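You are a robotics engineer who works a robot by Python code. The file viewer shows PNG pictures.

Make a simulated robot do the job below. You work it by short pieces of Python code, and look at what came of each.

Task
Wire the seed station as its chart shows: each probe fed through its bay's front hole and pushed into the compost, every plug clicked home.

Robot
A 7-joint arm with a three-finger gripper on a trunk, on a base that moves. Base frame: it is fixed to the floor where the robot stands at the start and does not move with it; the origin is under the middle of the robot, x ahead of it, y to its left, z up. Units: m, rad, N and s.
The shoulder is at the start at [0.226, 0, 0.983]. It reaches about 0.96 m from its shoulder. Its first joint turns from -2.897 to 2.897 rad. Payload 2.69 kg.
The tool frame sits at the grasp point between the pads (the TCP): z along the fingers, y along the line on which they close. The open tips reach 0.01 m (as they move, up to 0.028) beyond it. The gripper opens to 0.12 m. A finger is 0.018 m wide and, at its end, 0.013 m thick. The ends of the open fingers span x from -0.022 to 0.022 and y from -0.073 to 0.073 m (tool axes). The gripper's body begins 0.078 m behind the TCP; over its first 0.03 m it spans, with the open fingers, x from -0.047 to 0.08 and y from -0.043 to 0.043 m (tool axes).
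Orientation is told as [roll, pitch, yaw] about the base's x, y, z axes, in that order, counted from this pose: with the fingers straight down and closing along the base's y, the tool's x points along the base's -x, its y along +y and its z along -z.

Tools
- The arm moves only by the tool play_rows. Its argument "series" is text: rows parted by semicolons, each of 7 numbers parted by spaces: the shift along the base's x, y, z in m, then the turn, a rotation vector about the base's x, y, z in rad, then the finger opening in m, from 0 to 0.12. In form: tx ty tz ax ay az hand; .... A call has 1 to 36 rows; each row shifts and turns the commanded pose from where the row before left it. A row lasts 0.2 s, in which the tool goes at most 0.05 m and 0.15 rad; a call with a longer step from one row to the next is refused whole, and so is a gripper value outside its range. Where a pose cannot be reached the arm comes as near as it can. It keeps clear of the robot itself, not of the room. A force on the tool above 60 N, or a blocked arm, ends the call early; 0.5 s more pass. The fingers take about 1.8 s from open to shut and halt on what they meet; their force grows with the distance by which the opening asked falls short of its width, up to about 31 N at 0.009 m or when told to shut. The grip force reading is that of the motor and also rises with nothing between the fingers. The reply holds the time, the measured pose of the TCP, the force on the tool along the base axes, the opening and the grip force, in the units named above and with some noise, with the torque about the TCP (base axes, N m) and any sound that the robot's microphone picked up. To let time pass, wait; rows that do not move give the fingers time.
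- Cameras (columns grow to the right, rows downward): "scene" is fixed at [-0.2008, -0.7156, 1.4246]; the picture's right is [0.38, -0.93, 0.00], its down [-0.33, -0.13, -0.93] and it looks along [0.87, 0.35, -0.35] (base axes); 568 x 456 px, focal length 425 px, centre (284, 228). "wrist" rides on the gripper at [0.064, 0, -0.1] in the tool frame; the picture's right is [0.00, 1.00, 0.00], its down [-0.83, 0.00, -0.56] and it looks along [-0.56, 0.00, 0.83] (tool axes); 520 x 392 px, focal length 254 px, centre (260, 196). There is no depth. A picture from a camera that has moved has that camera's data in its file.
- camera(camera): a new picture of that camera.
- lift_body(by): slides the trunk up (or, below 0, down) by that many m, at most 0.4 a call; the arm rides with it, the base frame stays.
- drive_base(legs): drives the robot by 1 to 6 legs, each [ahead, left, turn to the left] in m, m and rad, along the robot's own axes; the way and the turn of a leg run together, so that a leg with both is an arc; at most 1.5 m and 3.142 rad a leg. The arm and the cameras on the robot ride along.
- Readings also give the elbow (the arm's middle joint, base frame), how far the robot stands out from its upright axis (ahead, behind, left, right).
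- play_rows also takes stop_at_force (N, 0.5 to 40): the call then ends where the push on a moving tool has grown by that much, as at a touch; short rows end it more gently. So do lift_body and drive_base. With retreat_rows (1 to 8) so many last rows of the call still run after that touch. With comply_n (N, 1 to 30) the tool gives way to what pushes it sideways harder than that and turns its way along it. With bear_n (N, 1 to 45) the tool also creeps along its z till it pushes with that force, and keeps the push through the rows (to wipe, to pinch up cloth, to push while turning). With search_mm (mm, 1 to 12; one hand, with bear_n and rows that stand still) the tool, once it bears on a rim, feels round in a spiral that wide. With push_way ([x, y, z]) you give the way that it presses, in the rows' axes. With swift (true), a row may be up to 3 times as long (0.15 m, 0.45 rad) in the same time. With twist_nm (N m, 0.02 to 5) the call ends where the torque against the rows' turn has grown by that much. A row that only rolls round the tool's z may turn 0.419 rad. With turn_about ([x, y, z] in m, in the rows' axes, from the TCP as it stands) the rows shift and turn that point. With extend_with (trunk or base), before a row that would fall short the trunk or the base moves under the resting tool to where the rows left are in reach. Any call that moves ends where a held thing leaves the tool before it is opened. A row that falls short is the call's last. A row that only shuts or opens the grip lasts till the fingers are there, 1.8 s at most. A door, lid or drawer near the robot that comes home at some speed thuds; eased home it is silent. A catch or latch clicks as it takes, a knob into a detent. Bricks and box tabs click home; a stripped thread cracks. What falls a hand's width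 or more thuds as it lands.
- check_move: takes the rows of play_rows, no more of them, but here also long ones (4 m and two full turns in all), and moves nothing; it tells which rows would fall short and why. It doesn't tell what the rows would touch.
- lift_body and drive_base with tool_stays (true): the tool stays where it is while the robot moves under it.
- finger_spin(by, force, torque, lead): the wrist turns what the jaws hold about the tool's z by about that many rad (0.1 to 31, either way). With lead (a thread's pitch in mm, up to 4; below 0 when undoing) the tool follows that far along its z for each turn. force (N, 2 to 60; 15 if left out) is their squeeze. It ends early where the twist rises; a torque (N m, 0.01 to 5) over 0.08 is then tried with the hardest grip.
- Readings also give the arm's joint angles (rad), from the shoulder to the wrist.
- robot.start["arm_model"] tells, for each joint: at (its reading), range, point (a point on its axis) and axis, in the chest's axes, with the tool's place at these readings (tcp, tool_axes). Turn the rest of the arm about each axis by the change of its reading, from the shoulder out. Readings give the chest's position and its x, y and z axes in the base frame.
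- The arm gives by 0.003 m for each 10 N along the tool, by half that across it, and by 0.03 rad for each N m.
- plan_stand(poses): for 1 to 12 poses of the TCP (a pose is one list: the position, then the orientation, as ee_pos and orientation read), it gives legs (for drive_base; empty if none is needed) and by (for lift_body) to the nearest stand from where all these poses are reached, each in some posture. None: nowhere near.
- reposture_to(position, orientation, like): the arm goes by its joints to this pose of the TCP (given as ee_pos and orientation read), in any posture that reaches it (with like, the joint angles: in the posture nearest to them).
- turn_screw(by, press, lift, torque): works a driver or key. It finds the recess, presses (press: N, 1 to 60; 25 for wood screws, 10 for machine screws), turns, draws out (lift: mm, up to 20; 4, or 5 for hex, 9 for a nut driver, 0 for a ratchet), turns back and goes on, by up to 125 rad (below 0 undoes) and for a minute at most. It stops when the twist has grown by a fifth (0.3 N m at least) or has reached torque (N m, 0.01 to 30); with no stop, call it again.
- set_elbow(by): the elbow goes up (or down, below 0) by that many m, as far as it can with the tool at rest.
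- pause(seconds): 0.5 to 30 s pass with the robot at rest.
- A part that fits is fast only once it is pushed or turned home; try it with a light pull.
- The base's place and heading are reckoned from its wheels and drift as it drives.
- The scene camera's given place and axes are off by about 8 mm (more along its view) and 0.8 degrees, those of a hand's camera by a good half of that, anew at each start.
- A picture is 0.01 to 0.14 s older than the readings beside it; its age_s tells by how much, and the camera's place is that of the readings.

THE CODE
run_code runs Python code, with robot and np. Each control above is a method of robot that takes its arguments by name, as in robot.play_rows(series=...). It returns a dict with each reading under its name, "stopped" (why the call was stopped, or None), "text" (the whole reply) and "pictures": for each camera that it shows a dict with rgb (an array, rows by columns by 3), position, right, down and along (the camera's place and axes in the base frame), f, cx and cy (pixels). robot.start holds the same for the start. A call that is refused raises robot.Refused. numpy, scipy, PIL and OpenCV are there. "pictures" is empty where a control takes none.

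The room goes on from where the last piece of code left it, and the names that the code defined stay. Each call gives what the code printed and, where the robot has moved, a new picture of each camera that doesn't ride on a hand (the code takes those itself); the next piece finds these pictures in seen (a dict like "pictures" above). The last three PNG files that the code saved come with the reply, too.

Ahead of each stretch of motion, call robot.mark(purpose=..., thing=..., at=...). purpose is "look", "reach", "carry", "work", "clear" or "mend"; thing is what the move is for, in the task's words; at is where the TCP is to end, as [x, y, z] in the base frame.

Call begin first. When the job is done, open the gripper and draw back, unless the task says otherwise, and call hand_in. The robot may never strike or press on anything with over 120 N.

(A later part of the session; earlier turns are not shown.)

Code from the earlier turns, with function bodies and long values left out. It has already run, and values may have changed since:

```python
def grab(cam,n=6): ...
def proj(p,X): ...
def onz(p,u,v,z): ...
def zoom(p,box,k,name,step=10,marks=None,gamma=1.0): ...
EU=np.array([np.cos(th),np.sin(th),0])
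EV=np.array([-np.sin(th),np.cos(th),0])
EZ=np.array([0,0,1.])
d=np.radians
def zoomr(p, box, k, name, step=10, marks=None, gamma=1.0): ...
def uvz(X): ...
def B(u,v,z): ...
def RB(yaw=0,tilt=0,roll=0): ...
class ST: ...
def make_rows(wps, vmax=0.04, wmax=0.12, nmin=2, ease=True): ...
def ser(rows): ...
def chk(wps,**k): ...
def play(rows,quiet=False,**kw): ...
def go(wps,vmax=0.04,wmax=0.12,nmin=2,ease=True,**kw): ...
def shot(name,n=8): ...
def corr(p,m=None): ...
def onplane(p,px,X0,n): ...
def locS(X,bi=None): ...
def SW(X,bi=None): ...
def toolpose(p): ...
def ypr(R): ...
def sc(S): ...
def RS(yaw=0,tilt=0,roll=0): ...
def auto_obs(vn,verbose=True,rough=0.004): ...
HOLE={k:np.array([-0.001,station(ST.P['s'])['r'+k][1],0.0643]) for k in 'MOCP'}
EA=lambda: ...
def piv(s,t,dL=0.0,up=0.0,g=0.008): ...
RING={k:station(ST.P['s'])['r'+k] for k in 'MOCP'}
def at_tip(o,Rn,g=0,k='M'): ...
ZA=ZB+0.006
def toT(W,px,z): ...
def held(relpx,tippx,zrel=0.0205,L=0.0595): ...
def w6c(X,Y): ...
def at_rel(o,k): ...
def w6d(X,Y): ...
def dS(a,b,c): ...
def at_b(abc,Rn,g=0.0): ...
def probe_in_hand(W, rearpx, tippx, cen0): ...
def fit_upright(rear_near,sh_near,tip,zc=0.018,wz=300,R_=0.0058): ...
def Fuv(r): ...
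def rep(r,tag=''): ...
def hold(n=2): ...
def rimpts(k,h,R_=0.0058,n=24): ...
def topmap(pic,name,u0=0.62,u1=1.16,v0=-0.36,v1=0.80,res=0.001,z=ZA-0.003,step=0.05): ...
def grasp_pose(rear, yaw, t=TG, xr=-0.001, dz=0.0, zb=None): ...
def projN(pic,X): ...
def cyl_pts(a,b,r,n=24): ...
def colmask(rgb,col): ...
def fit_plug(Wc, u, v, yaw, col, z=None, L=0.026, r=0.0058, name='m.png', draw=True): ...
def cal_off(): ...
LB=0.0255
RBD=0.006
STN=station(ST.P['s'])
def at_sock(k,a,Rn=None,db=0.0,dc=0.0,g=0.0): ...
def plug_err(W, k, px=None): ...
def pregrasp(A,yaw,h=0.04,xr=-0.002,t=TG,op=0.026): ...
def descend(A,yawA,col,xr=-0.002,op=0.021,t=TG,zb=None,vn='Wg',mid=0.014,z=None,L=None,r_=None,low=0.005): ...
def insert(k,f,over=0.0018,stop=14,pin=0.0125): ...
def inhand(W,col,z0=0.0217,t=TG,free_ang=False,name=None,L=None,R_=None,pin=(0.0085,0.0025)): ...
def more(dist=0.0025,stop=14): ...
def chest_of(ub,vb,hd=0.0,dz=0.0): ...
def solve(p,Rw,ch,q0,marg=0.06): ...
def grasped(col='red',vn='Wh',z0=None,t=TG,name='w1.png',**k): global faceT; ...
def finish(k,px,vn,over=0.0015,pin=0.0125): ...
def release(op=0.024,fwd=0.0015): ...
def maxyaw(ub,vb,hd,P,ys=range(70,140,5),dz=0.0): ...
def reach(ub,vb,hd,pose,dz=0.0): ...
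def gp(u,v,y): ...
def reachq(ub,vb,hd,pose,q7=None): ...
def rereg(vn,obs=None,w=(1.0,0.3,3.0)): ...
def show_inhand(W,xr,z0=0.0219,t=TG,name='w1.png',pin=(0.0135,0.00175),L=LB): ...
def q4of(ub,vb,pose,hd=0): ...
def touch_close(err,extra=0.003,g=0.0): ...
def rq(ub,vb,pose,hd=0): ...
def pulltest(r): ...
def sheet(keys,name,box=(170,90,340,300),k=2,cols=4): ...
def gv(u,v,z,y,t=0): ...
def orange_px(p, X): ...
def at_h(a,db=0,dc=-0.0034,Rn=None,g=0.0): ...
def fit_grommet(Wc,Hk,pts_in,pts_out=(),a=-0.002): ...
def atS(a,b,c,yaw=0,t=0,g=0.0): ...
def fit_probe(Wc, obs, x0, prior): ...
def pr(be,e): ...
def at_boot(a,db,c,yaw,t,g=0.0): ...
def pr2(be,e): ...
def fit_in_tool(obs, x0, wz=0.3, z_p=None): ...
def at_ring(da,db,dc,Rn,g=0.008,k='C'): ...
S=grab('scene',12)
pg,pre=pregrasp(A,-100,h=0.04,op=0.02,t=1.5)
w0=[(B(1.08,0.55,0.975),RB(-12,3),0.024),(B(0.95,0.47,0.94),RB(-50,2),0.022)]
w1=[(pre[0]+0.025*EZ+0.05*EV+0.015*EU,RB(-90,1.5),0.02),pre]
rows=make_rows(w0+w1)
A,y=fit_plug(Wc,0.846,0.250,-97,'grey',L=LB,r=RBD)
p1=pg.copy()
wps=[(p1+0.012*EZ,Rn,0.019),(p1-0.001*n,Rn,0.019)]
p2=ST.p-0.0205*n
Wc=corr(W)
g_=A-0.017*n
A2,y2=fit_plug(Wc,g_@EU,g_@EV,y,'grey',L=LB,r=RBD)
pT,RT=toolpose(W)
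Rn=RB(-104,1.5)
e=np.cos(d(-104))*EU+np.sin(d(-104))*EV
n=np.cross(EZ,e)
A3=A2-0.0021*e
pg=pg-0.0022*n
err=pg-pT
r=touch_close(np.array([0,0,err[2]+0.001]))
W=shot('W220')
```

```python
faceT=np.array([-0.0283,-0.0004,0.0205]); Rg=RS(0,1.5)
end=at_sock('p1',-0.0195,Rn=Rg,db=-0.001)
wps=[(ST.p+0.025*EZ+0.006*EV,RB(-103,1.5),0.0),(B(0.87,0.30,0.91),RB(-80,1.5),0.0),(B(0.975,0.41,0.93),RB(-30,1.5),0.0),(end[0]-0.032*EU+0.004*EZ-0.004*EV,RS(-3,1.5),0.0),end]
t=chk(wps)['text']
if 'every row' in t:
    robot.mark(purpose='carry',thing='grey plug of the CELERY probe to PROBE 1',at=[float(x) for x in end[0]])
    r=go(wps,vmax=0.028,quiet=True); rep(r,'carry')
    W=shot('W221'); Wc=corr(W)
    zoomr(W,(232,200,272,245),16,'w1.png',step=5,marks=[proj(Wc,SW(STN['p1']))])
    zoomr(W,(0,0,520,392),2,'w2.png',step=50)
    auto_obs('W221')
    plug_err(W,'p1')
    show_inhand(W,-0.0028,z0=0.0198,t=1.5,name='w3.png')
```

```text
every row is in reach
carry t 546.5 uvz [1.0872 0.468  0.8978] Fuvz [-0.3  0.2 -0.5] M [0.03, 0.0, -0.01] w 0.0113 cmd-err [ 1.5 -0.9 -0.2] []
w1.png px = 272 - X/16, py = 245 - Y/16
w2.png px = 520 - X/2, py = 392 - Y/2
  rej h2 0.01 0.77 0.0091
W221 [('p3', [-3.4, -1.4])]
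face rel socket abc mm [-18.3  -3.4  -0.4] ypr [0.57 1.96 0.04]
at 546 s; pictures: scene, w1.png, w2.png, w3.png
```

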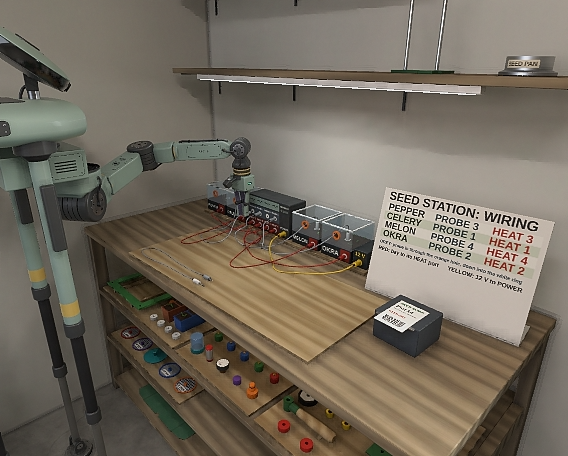

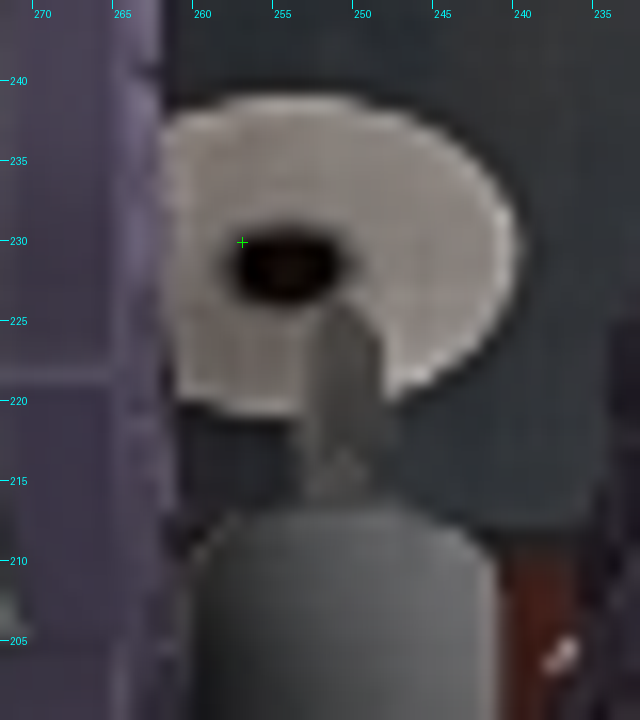

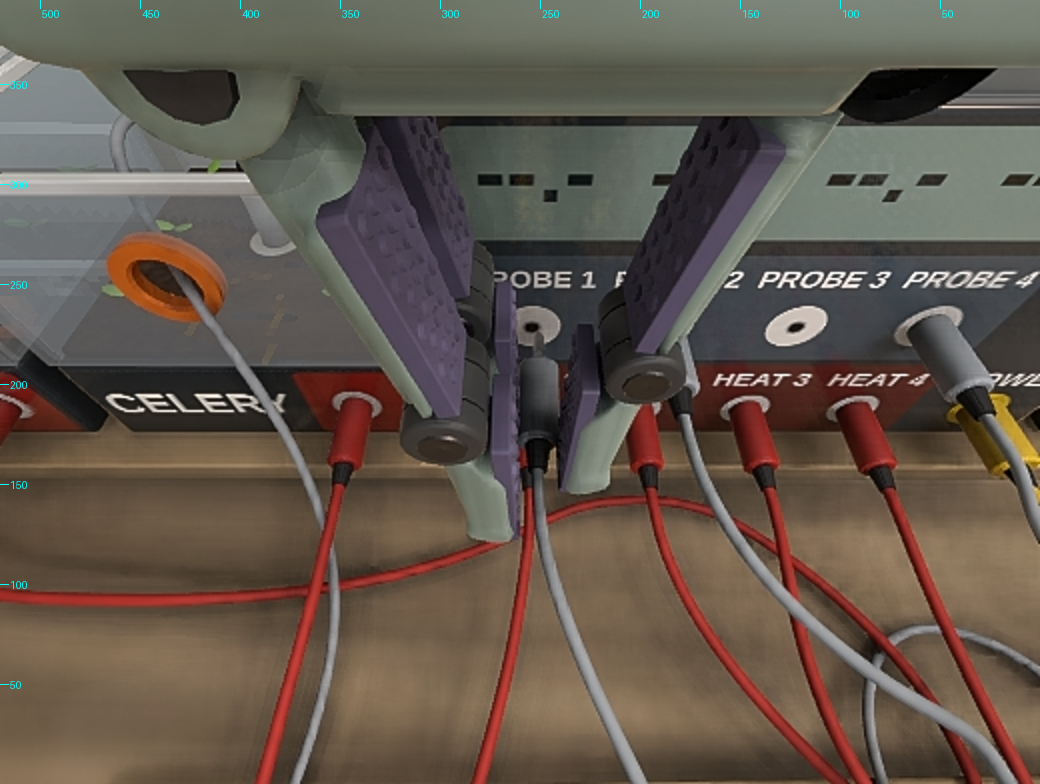

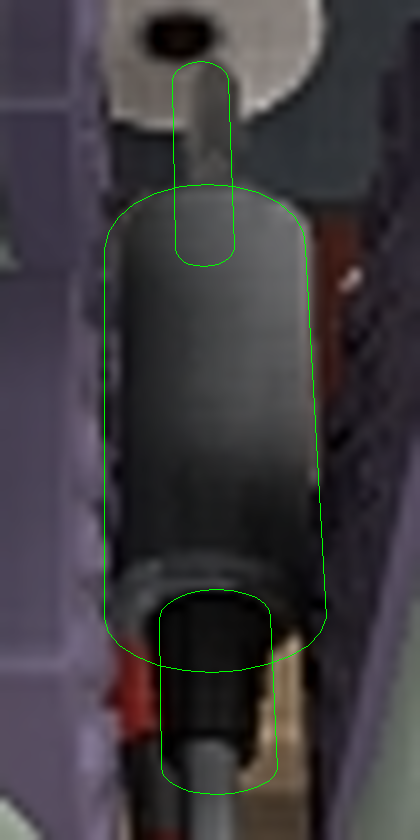

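```python
f2=np.array([-0.0171,-0.0022,-0.0004])
r=insert('p1',f2,over=0.0034,stop=16,pin=0.0155)
W=shot('W222'); Wc=corr(W)
zoomr(W,(225,160,280,235),10,'w1.png',step=5,marks=[proj(Wc,SW(STN['p1']))])
plug_err(W,'p1'); print(r['text'][-100:])
```

```text
push t 548.8 uvz [1.1023 0.4713 0.8982] Fuvz [-12.07   0.53   2.3 ] M [0.07, 0.22, 0.01] w 0.0113 cmd-err [-3.9  0.  -0.2] ['heard: snap']
w1.png px = 280 - X/10, py = 235 - Y/10
face rel socket abc mm [-1.4  0.  -0.5] ypr [ 0.63  1.18 -0.11]
]
chest axes: [[0.9215, -0.3883, 0.0009], [0.3883, 0.9215, 0.0], [-0.0008, 0.0004, 1.0]]
heard: snap
at 549 s; pictures: scene, w1.png
```

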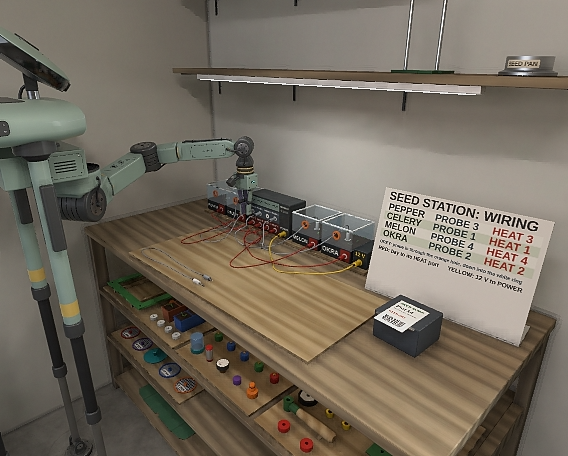

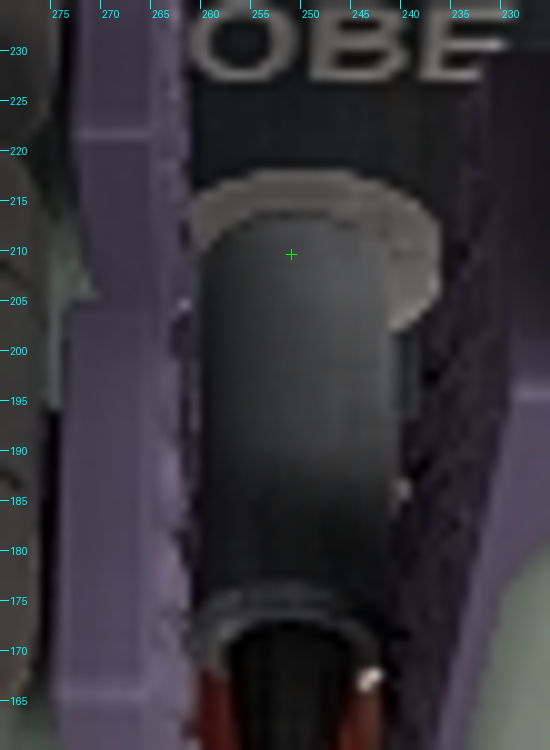

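```python
r=pulltest(r)
W=shot('W223'); zoomr(W,(225,160,280,235),10,'w3.png',step=5)
if Fuv(r)[0]>1.0:
    release(0.023,0.001)
    pre=(B(0.705,0.270,0.860),RB(-90,0),0.015)
    wps=[(ST.p+0.028*EZ-0.008*EU,ST.R,0.023),(B(1.0,0.44,0.95),RB(-12,1),0.022),(B(0.80,0.32,0.92),RB(-68,0),0.017),(pre[0]+0.018*EZ+0.016*EU+0.006*EV,RB(-86,0),0.015),pre]
    t=robot.check_move(series=ser(make_rows(wps+[(pre[0]-0.025*EZ,pre[1],0.015)])[:36]))['text']; print(t[:300])
    if 'every row' in t:
        robot.mark(purpose='reach',thing='probe for PEPPER',at=[float(x) for x in B(0.705,0.270,0.836)])
        r=go(wps,quiet=True); rep(r,'pre'); print(r['joint angles'])
        W=shot('W224'); Wc=corr(W)
        zoomr(W,(215,120,295,250),7,'w1.png',step=5)
        zoomr(W,(0,0,520,392),2,'w2.png',step=50)
```

```text
pull t 549.9 uvz [1.1021 0.4712 0.8979] Fuvz [-0.38 -0.71 -0.03] M [0.0, 0.07, 0.01] w 0.0113 cmd-err [ 0.6 -0.  -0.5] []
pull2 t 550.6 uvz [1.102  0.4711 0.8978] Fuvz [ 3.79 -0.62 -0.42] M [0.01, 0.02, 0.01] w 0.0113 cmd-err [ 1.5 -0.1 -0.6] []
moved out mm 0.3
w3.png px = 280 - X/10, py = 235 - Y/10
open t 552.0 uvz [1.1022 0.4704 0.899 ] Fuvz [0.59 0.14 0.4 ] M [-0.01, 0.0, -0.01] w 0.0229 cmd-err [ 0.8 -0.8  0.6] []
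every row is in reach
pre t 555.9 uvz [0.7076 0.2703 0.8602] Fuvz [-0.01  0.54 -0.7 ] M [-0.03, -0.01, 0.0] w 0.0159 cmd-err [2.6 0.3 0.2] []
[-0.255, 1.721, 1.428, 2.393, -1.777, -1.552, -0.574]
w1.png px = 295 - X/7, py = 250 - Y/7
w2.png px = 520 - X/2, py = 392 - Y/2
at 556 s; pictures: scene, w3.png, w1.png, w2.png
```

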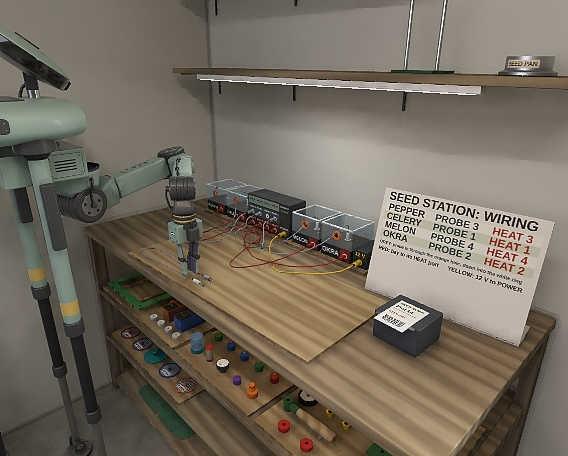

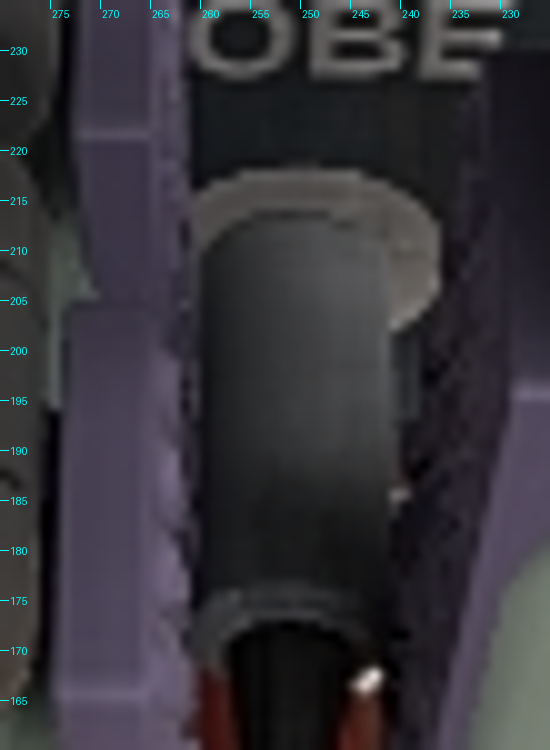

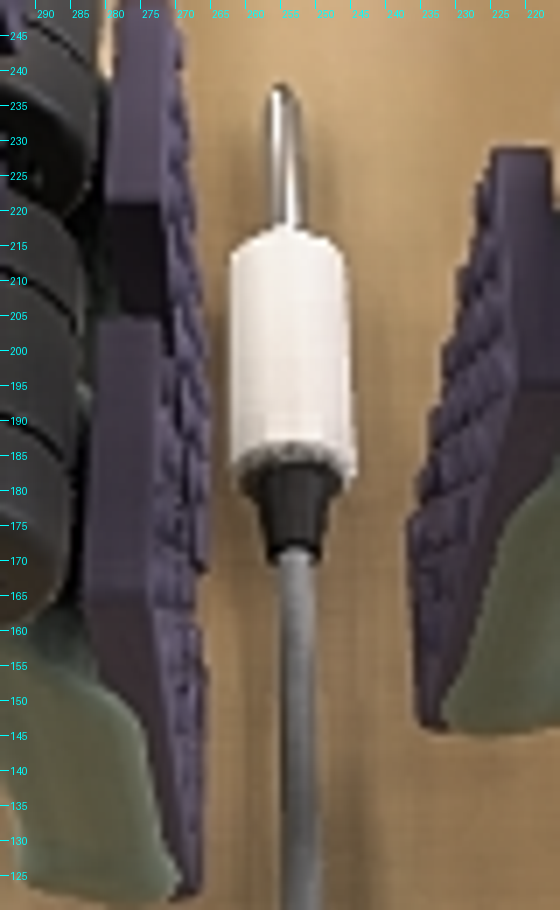

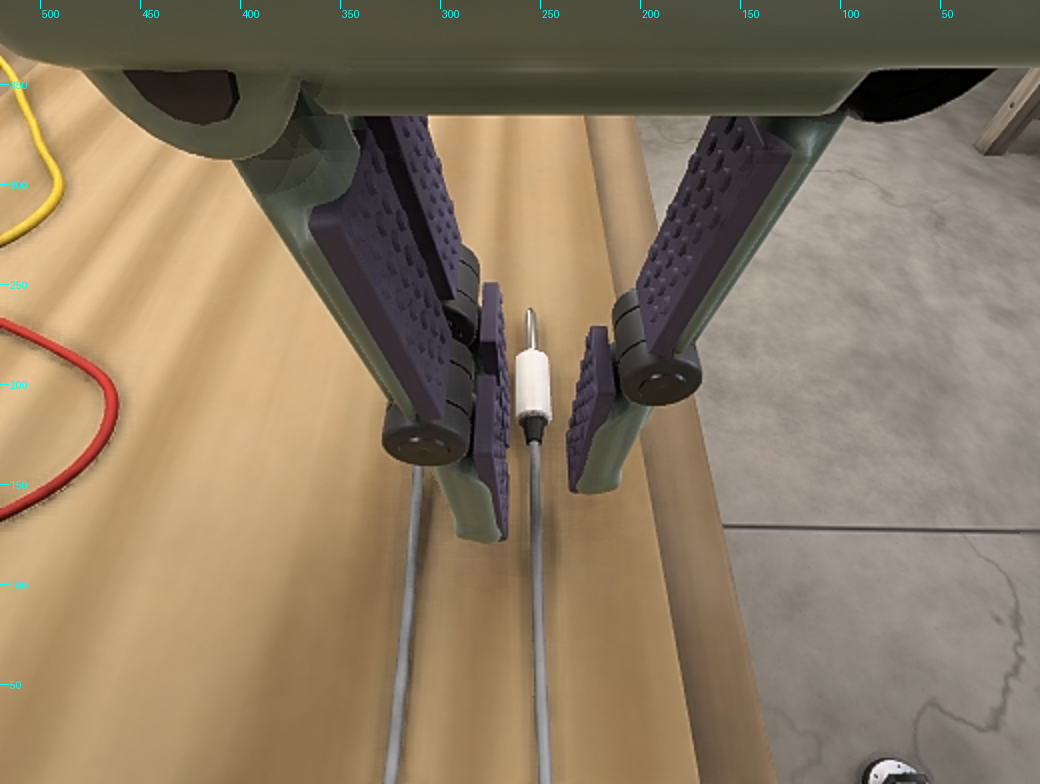

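```python
be=onz(Wc,252.8,171.7,ZA+0.0013); tipw=onz(Wc,255.0,238.0,ZA); dv=tipw-be; dv[2]=0
yw=np.degrees(np.arctan2(dv@EV,dv@EU)); print(uvz(be),uvz(tipw),np.linalg.norm(dv),yw)
e=dv/np.linalg.norm(dv)
pT,RT=toolpose(W); off=pT-ST.p; off[2]=0
pg=be-0.0150*e; pg[2]=0.8362
Rn=RB(yw,0)
r=go([(pg+0.006*EZ-0.6*off,Rn,0.0145)],vmax=0.012,quiet=True); rep(r,'near')
W=shot('W225'); Wc=corr(W); pT,RT=toolpose(W); print('boot end in tool',RT.T@(be-pT))
zoomr(W,(215,120,295,250),7,'w1.png',step=5,marks=[proj(Wc,be)])
```

```text
[0.7081 0.2534 0.8178] [0.709  0.194  0.8165] 0.05939534773382668 -89.04370585870191
near t 556.8 uvz [0.7076 0.2692 0.8413] Fuvz [0.01 0.22 0.3 ] M [-0.01, -0.01, 0.03] w 0.0144 cmd-err [ 1.3  0.3 -0.9] []
boot end in tool [-0.0143  0.0011  0.0237]
w1.png px = 295 - X/7, py = 250 - Y/7
at 557 s; pictures: scene, w1.png
```

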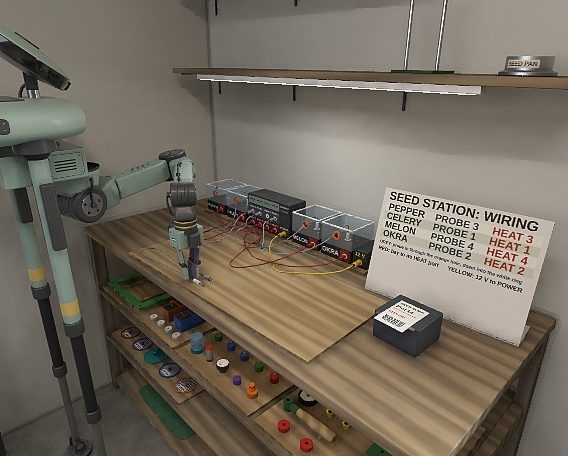

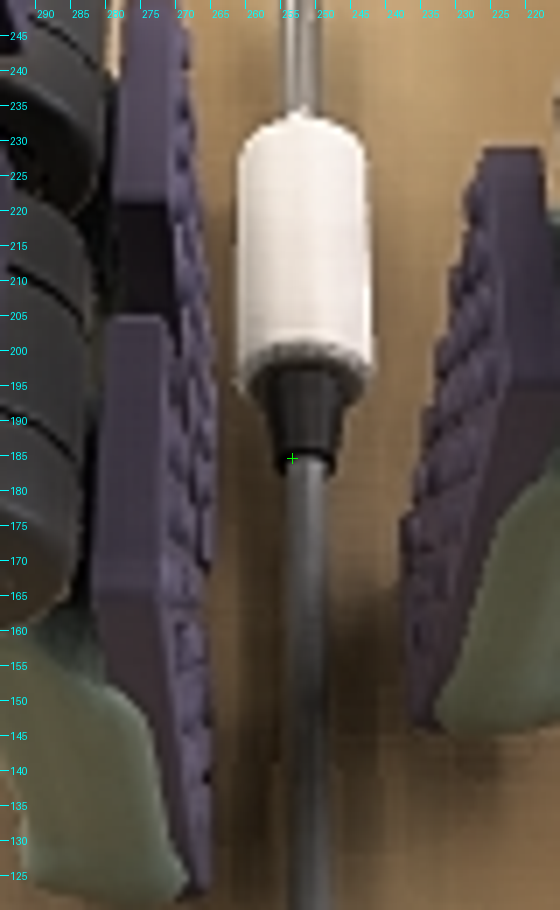

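```python
err=np.array([0,0,0.8368-pT[2]])
r=go([(ST.p+err-0.002*EZ,ST.R,ST.g)],vmax=0.003,stop_at_force=3,quiet=True); rep(r,'touch')
r=play([[0,0,0,0,0,0,0.0]],quiet=True); rep(r,'close')
W=shot('W226')
zoomr(W,(215,140,295,270),7,'w1.png',step=5)
S=grab('scene',12); topmap(sc(S),'t.png',u0=0.66,u1=1.18,v0=0.0,v1=0.85,res=0.0009)
```

```text
touch t 558.2 uvz [0.7072 0.2681 0.8369] Fuvz [-0.92 -0.39  0.4 ] M [0.01, -0.02, -0.02] w 0.0144 cmd-err [0. 0. 0.] ['stopped in row 3: the force on the tool chang']
close t 558.7 uvz [0.7072 0.2681 0.8369] Fuvz [-0.06 -0.18 -0.04] M [0.0, 0.01, 0.01] w 0.0025 cmd-err [0. 0. 0.] []
w1.png px = 295 - X/7, py = 270 - Y/7
t.png u = 1.180 - Y*0.0009, v = 0.850 - X*0.0009
at 559 s; pictures: scene, w1.png, t.png
```

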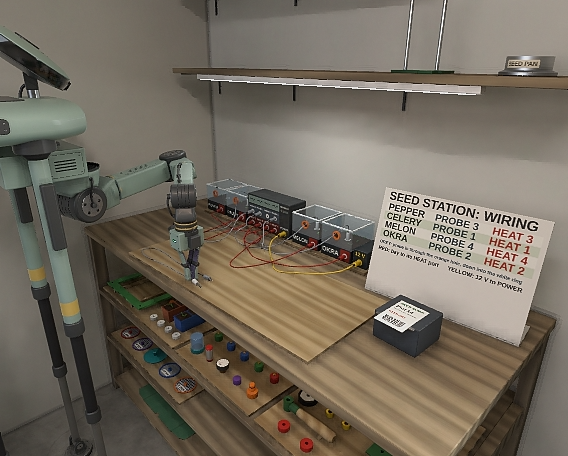

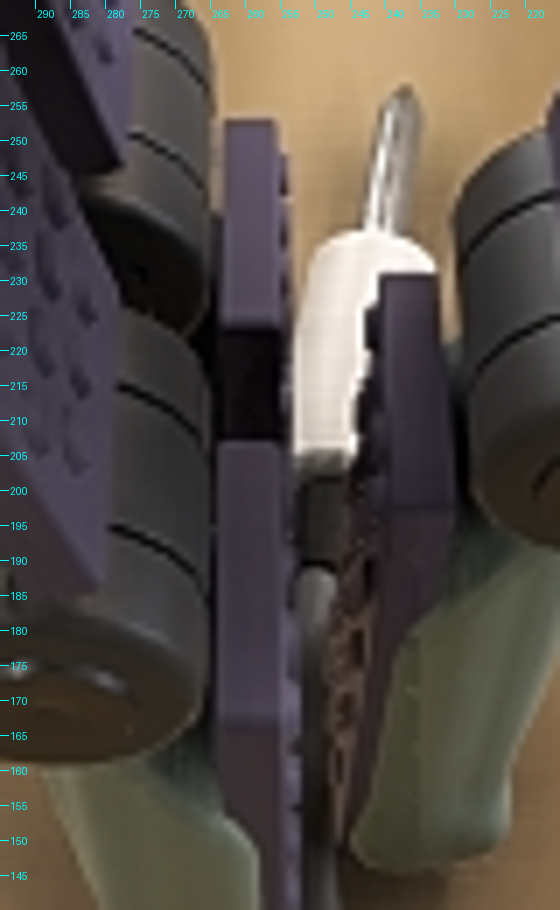

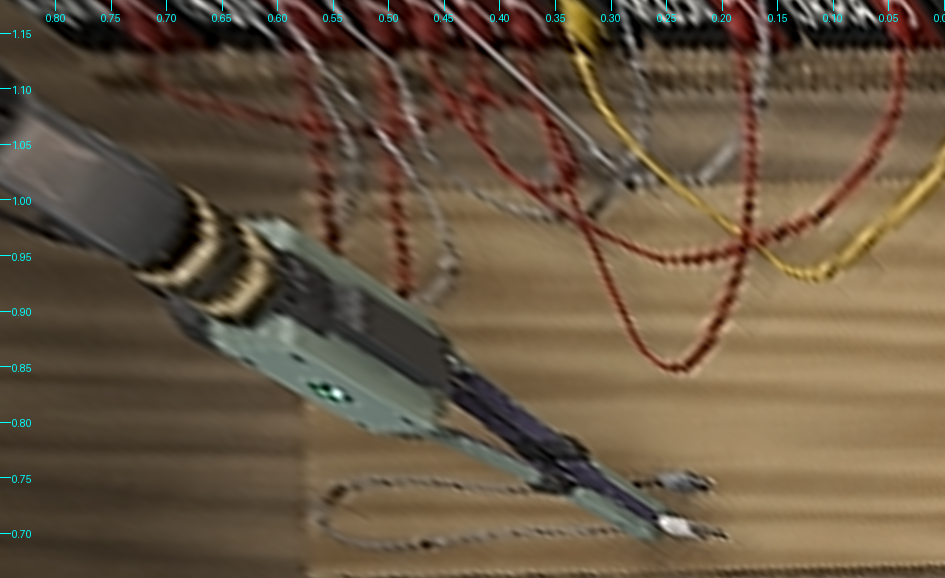

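```python
HOLE['P']=np.array([-0.0015,0.3694,0.0643]); RING['P']=np.array([0.0653,0.3694,0.0303]); H=HOLE['P']
relT=np.array([-0.0151,-0.0008,0.0203]); Rp=RS(12,10)
end=at_h(-0.085,dc=-0.002)
robot.mark(purpose='carry',thing='probe to the PEPPER bay\'s front hole',at=[float(x) for x in end[0]])
wps=[(ST.p+0.03*EZ+0.003*EU,ST.R,0.0),(B(0.77,0.32,0.935),RB(-78,3),0.0),(B(0.86,0.50,0.965),RB(-45,7),0.0),(B(0.955,0.67,0.945),RB(-8,10),0.0),(end[0]-0.025*EU+0.008*EZ-0.002*EV,RS(9,10),0.0),end]
print(chk(wps)['text'])
r=go(wps,vmax=0.032,quiet=True); rep(r,'pre'); print(r['joint angles'],r['stands out'])
W=shot('W227'); Wc=corr(W); pT,RT=toolpose(W)
zoomr(W,(200,170,290,300),7,'w1.png',step=5,marks=[proj(Wc,SW(H))])
S=grab('scene',12); zoom(S,(175,170,235,220),16,'s.png',step=5,marks=[proj(sc(S),SW(H))])
topmap(sc(S),'t.png',u0=0.66,u1=1.18,v0=0.0,v1=0.85,res=0.0009)
```

```text
every row is in reach
every row is in reach
pre t 563.9 uvz [1.0287 0.7097 0.911 ] Fuvz [-0.24 -0.21 -0.7 ] M [-0.01, 0.0, 0.0] w 0.0017 cmd-err [ 0.9  0.2 -0.9] []
[-1.227, 1.641, 1.344, 1.78, -1.566, -1.653, -0.77] [0.767, 0.306, 0.391, 0.306]
w1.png px = 290 - X/7, py = 300 - Y/7
t.png u = 1.180 - Y*0.0009, v = 0.850 - X*0.0009
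at 564 s; pictures: scene, w1.png, s.png, t.png
```

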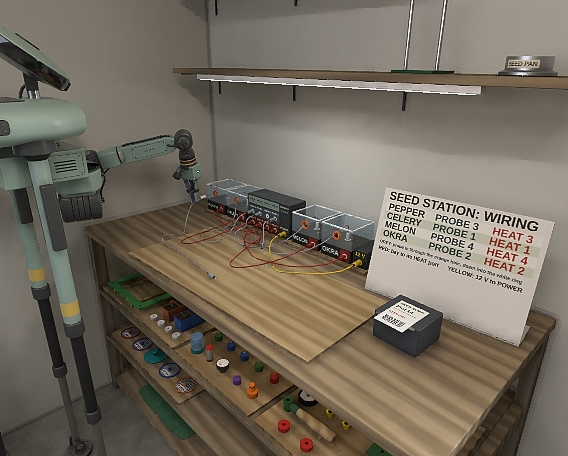

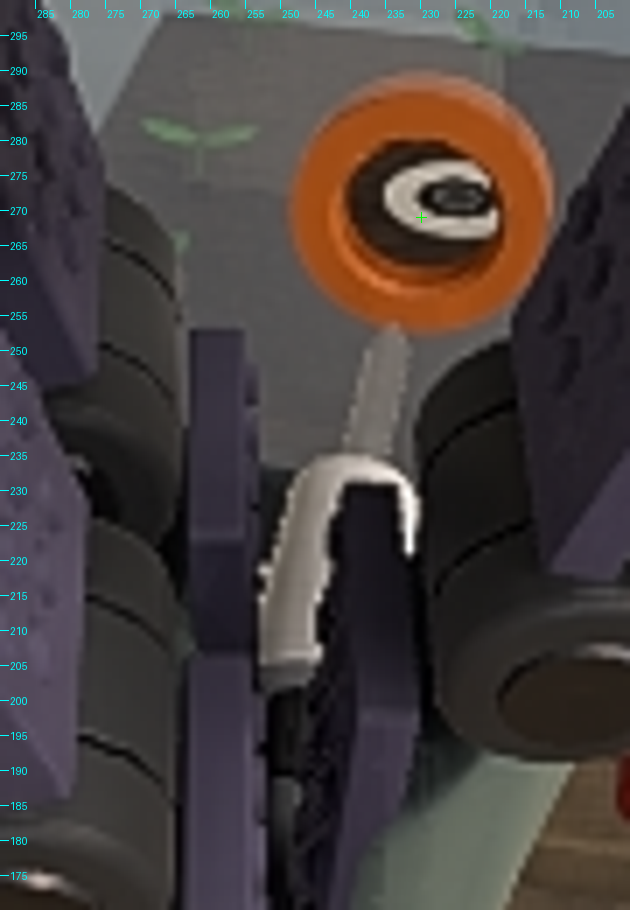

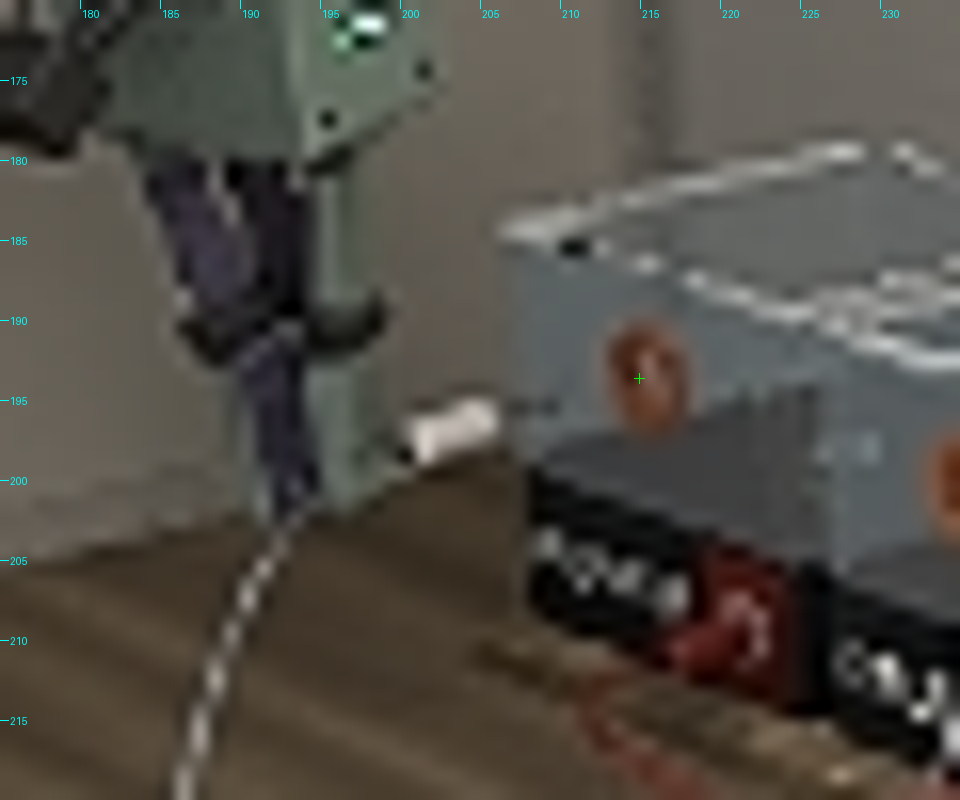

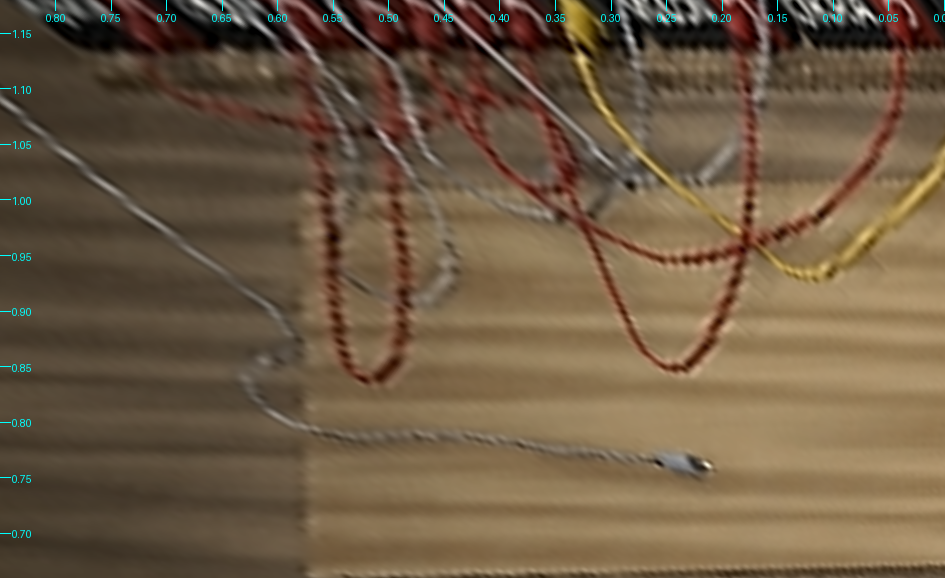

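```python
relT,dvT=held((249.5,189.0),(233.5,254.0),zrel=0.0207)
Hm=locS(onplane(Wc,(230.6,269.6),SW(H+np.array([-0.001,0,0])),EA())); print('hole seen',(Hm-H)*1000)
bo=locS(pT+RT@relT)-H; dW=RT@dvT; print('boot',bo*1000,'yaw %.1f slope %.1f'%(np.degrees(np.arctan2(dW@np.cross(EZ,EA()),dW@EA())),np.degrees(np.arcsin(dW[2]))))
sl=np.arcsin(dW[2]); 
dc_want=-0.035*np.sin(sl)+0.0003; db_want=(Hm-H)[1]-0.035*(dW@np.cross(EZ,EA()))
p1=ST.p+dS(-0.066-bo[0],db_want-bo[1],dc_want-bo[2]); p2=p1+dS(0.028,0,0); p3=p1+dS(0.063,0,0.0005)
print(uvz(p1-ST.p)*1000, chk([(p1,ST.R,0.0),(p2,ST.R,0.0),(p3,ST.R,0.0)])['text'])
robot.mark(purpose='work',thing='probe, fed through the PEPPER bay\'s front hole',at=[float(x) for x in p3])
r=go([(p1,ST.R,0.0),(p2,ST.R,0.0),(p3,ST.R,0.0)],vmax=0.005,stop_at_force=3,quiet=True); rep(r,'feed')
W=shot('W228'); Wc=corr(W); pT,RT=toolpose(W)
zoomr(W,(200,150,290,270),8,'w1.png',step=5,marks=[proj(Wc,SW(H)),proj(Wc,pT+RT@(relT+0.0595*dvT))])
S=grab('scene',12); zoom(S,(185,170,245,220),16,'s.png',step=5,marks=[proj(sc(S),SW(H))])
print('boot',(locS(pT+RT@relT)-H)*1000,'tip',(locS(pT+RT@(relT+0.0595*dvT))-H)*1000, 'TCP',locS(pT)*1000)
```

```text
rel [-0.0154 -0.0009  0.0207] tip [-0.0733 -0.014   0.0249] droop 4.1 side -12.7
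hole seen [-1.      0.6212  1.0544]
boot [-83.9295   0.0206  -3.759 ] yaw -0.4 slope 5.6
every row is in reach
[17.9235  0.9574  0.6557] every row is in reach
feed t 568.9 uvz [1.1066 0.7104 0.9128] Fuvz [-0.83 -0.35 -0.8 ] M [0.01, -0.01, 0.01] w 0.0017 cmd-err [0. 0. 0.] ['stopped in row 19: the force on the tool chan']
w1.png px = 290 - X/8, py = 270 - Y/8
boot [-5.8532 -1.7562 -0.7875] tip [53.3562 -2.256   5.0645] TCP [-25.8724 364.6159  81.2455]
at 569 s; pictures: scene, w1.png, s.png
```

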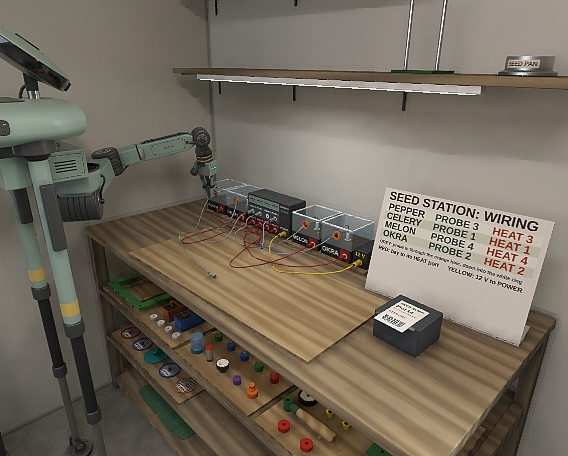

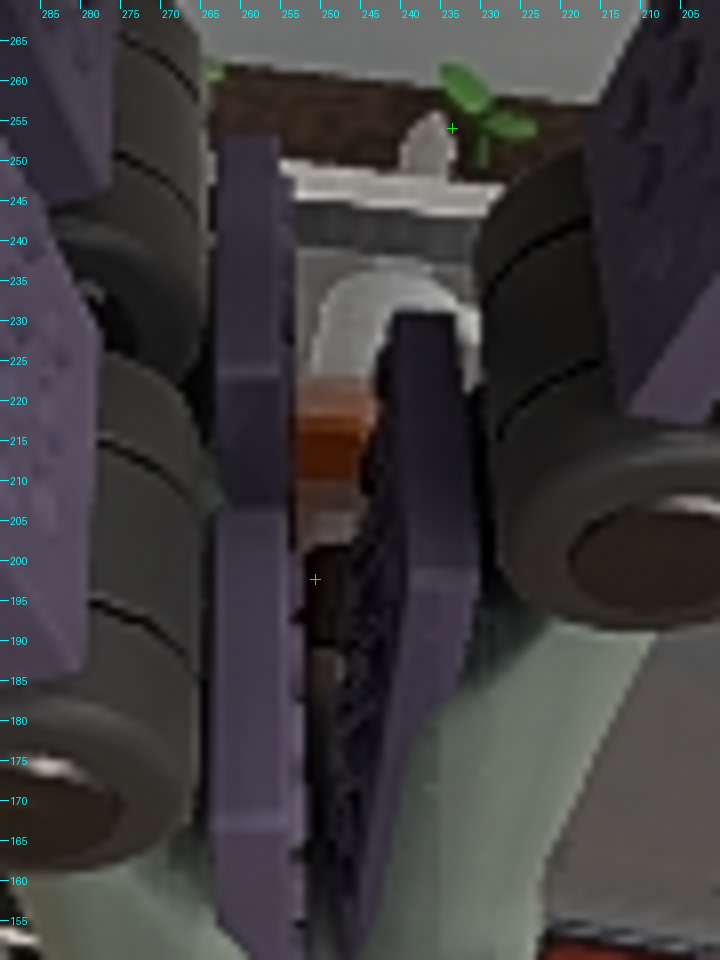

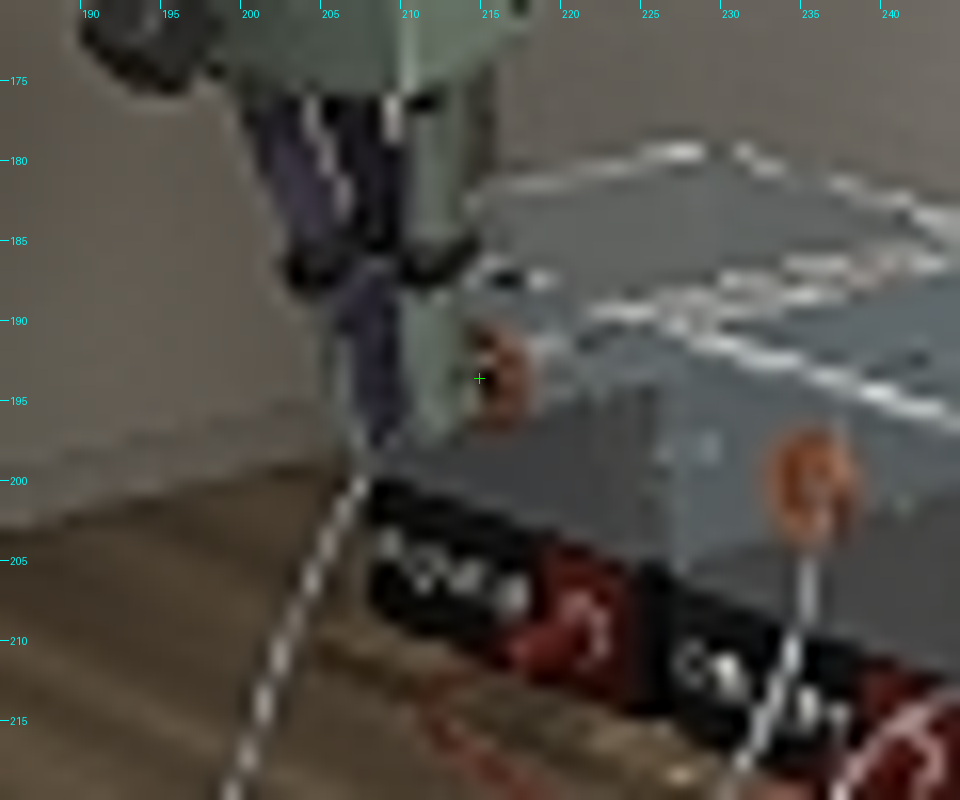

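```python
robot.mark(purpose='clear',thing='probe resting in the PEPPER hole',at=[float(x) for x in ST.p+0.05*EZ])
r=go([(ST.p+dS(-0.0012,0.0005,-0.0028),ST.R,0.0),(ST.p+dS(-0.0014,0.0005,-0.0048),ST.R,0.0045),(ST.p+dS(-0.0014,0.0005,-0.0052),ST.R,0.0085)],vmax=0.002,nmin=5,quiet=True); rep(r,'ease')
W=shot('W229'); Wc=corr(W); pT,RT=toolpose(W); print(locS(pT)*1000)
zoomr(W,(200,130,300,280),6,'w1.png',step=5,marks=[proj(Wc,SW(H))])
S=grab('scene',12); zoom(S,(185,170,245,220),16,'s.png',step=5,marks=[proj(sc(S),SW(H))])
```

```text
ease t 570.2 uvz [1.1044 0.7109 0.9082] Fuvz [ 0.77 -0.54  0.3 ] M [0.0, 0.03, 0.0] w 0.0081 cmd-err [-0.7 -0.1  0.6] []
[-26.873  366.7703  75.4185]
w1.png px = 300 - X/6, py = 280 - Y/6
at 570 s; pictures: scene, w1.png, s.png
```

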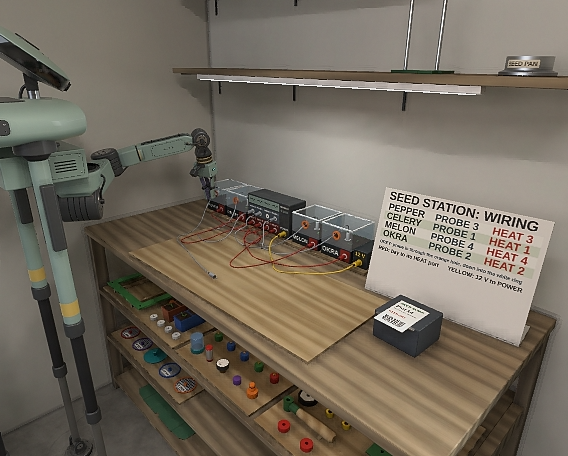

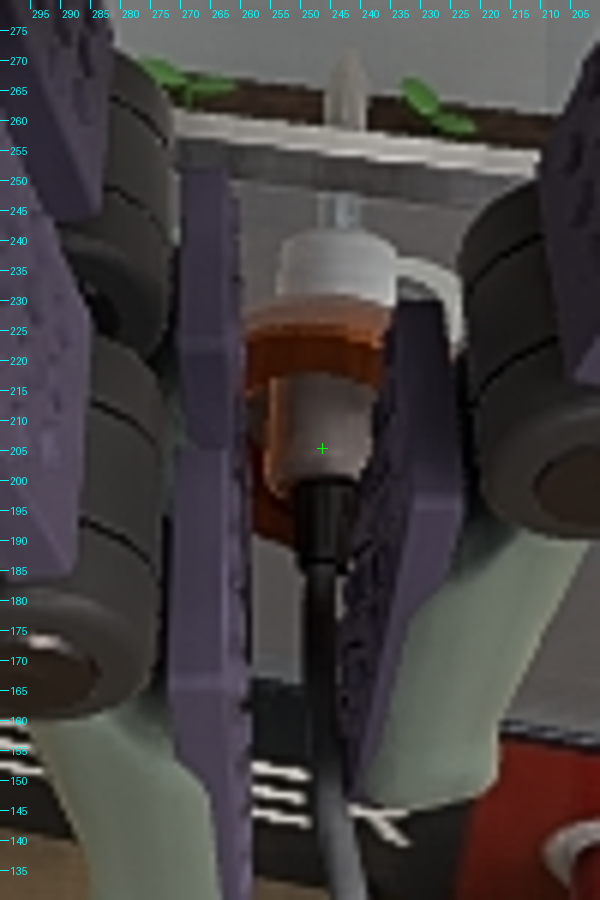

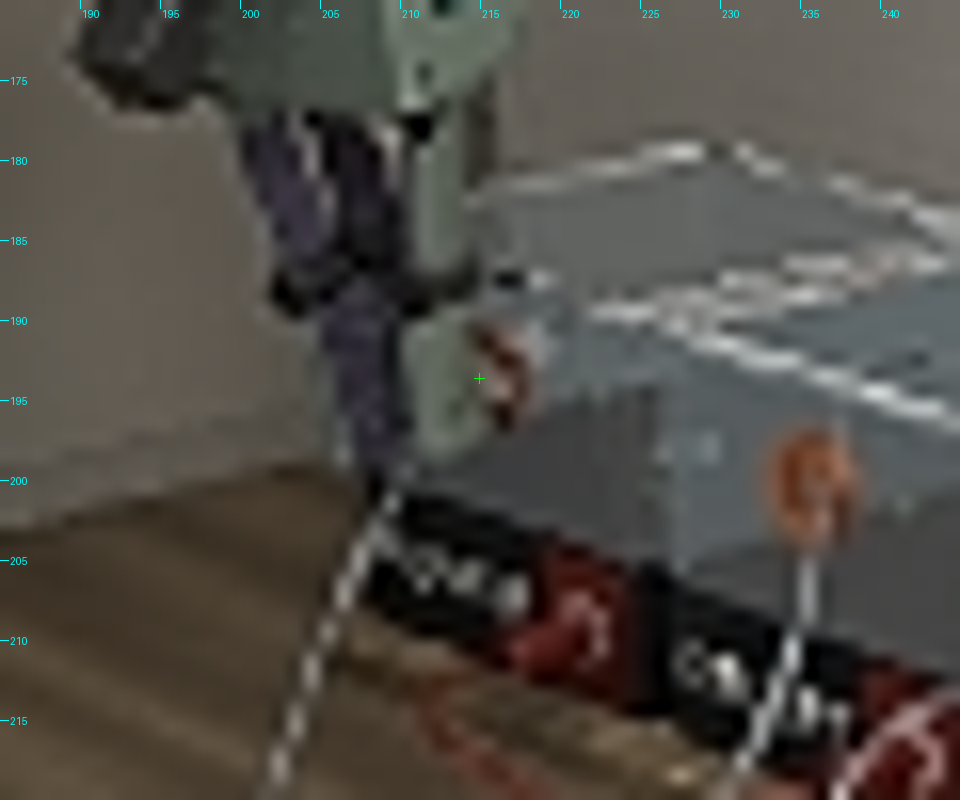

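```python
bP=H[1]
robot.mark(purpose='reach',thing='needle of the probe inside the PEPPER bay',at=[float(x) for x in SW([0.04,bP,0.09])])
wps=[(ST.p+dS(-0.003,0,0.002),ST.R,0.018),(ST.p+dS(-0.006,0,0.03),ST.R,0.028),atS(-0.022,bP-0.002,0.132,12,12,0.030),atS(0.028,bP+0.006,0.133,13,14,0.028)]
print(chk(wps)['text'])
r=go(wps,vmax=0.02,quiet=True); rep(r,'over'); print(r['joint angles'])
W=shot('W230'); Wc=corr(W); pT,RT=toolpose(W)
zoomr(W,(190,20,320,180),6,'w1.png',step=10,marks=[proj(Wc,SW(H)),proj(Wc,SW(RING['P']))])
S=grab('scene',12); zoom(S,(195,170,245,215),18,'s.png',step=5,marks=[proj(sc(S),SW(H))])
```

```text
every row is in reach
every row is in reach
over t 572.6 uvz [1.1608 0.7191 0.9652] Fuvz [-0.4 -0.6  0.2] M [-0.01, 0.0, 0.0] w 0.028 cmd-err [ 0.4 -0.2 -0.1] []
[-0.897, 1.728, 1.344, 1.222, -1.508, -1.635, -0.562]
w1.png px = 320 - X/6, py = 180 - Y/6
at 573 s; pictures: scene, w1.png, s.png
```

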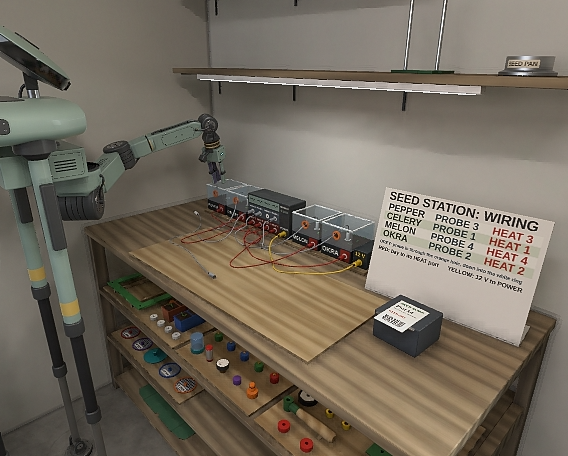

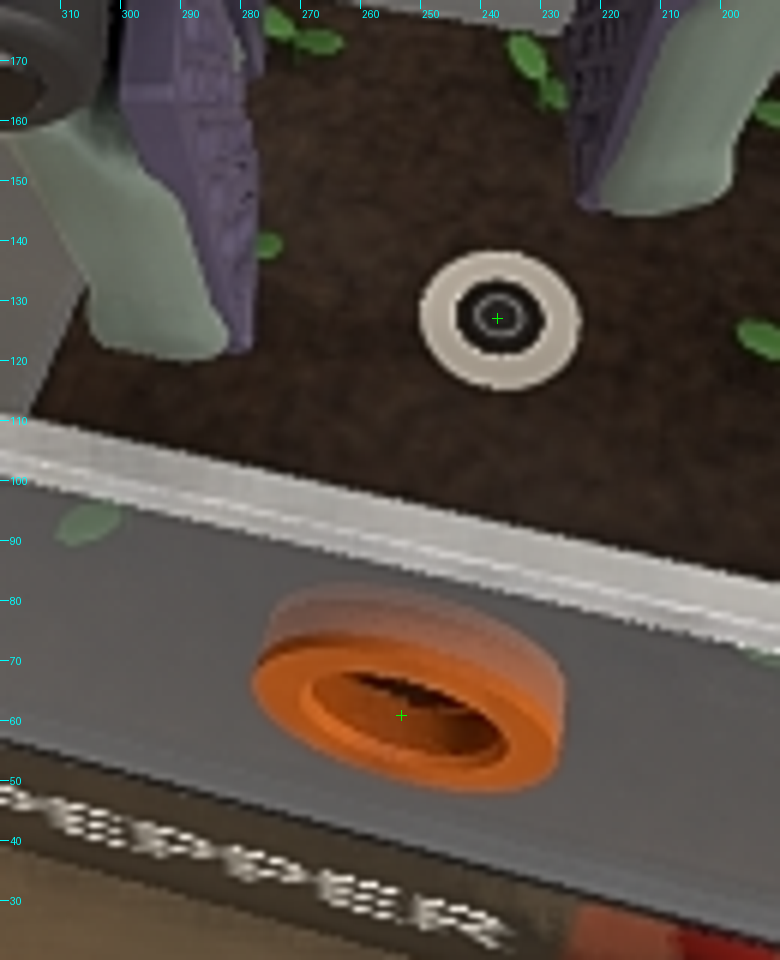

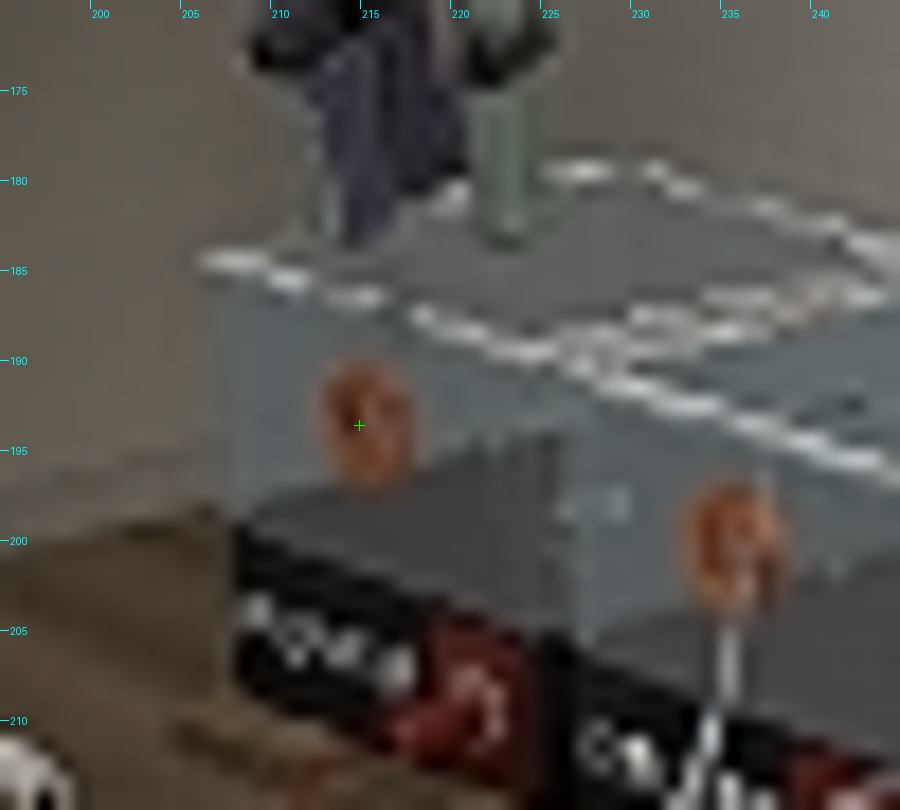

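```python
print([l for l in r['text'].split('\n') if 'heard' in l])
zoom(S,(150,190,240,290),9,'s.png',step=10)
topmap(sc(S),'t.png',u0=0.70,u1=1.18,v0=0.15,v1=0.95,res=0.0008,z=0.809)
zoomr(W,(0,0,520,392),2,'w2.png',step=50)
```

```text
[]
t.png u = 1.180 - Y*0.0008, v = 0.950 - X*0.0008
w2.png px = 520 - X/2, py = 392 - Y/2
at 573 s; pictures: s.png, t.png, w2.png
```

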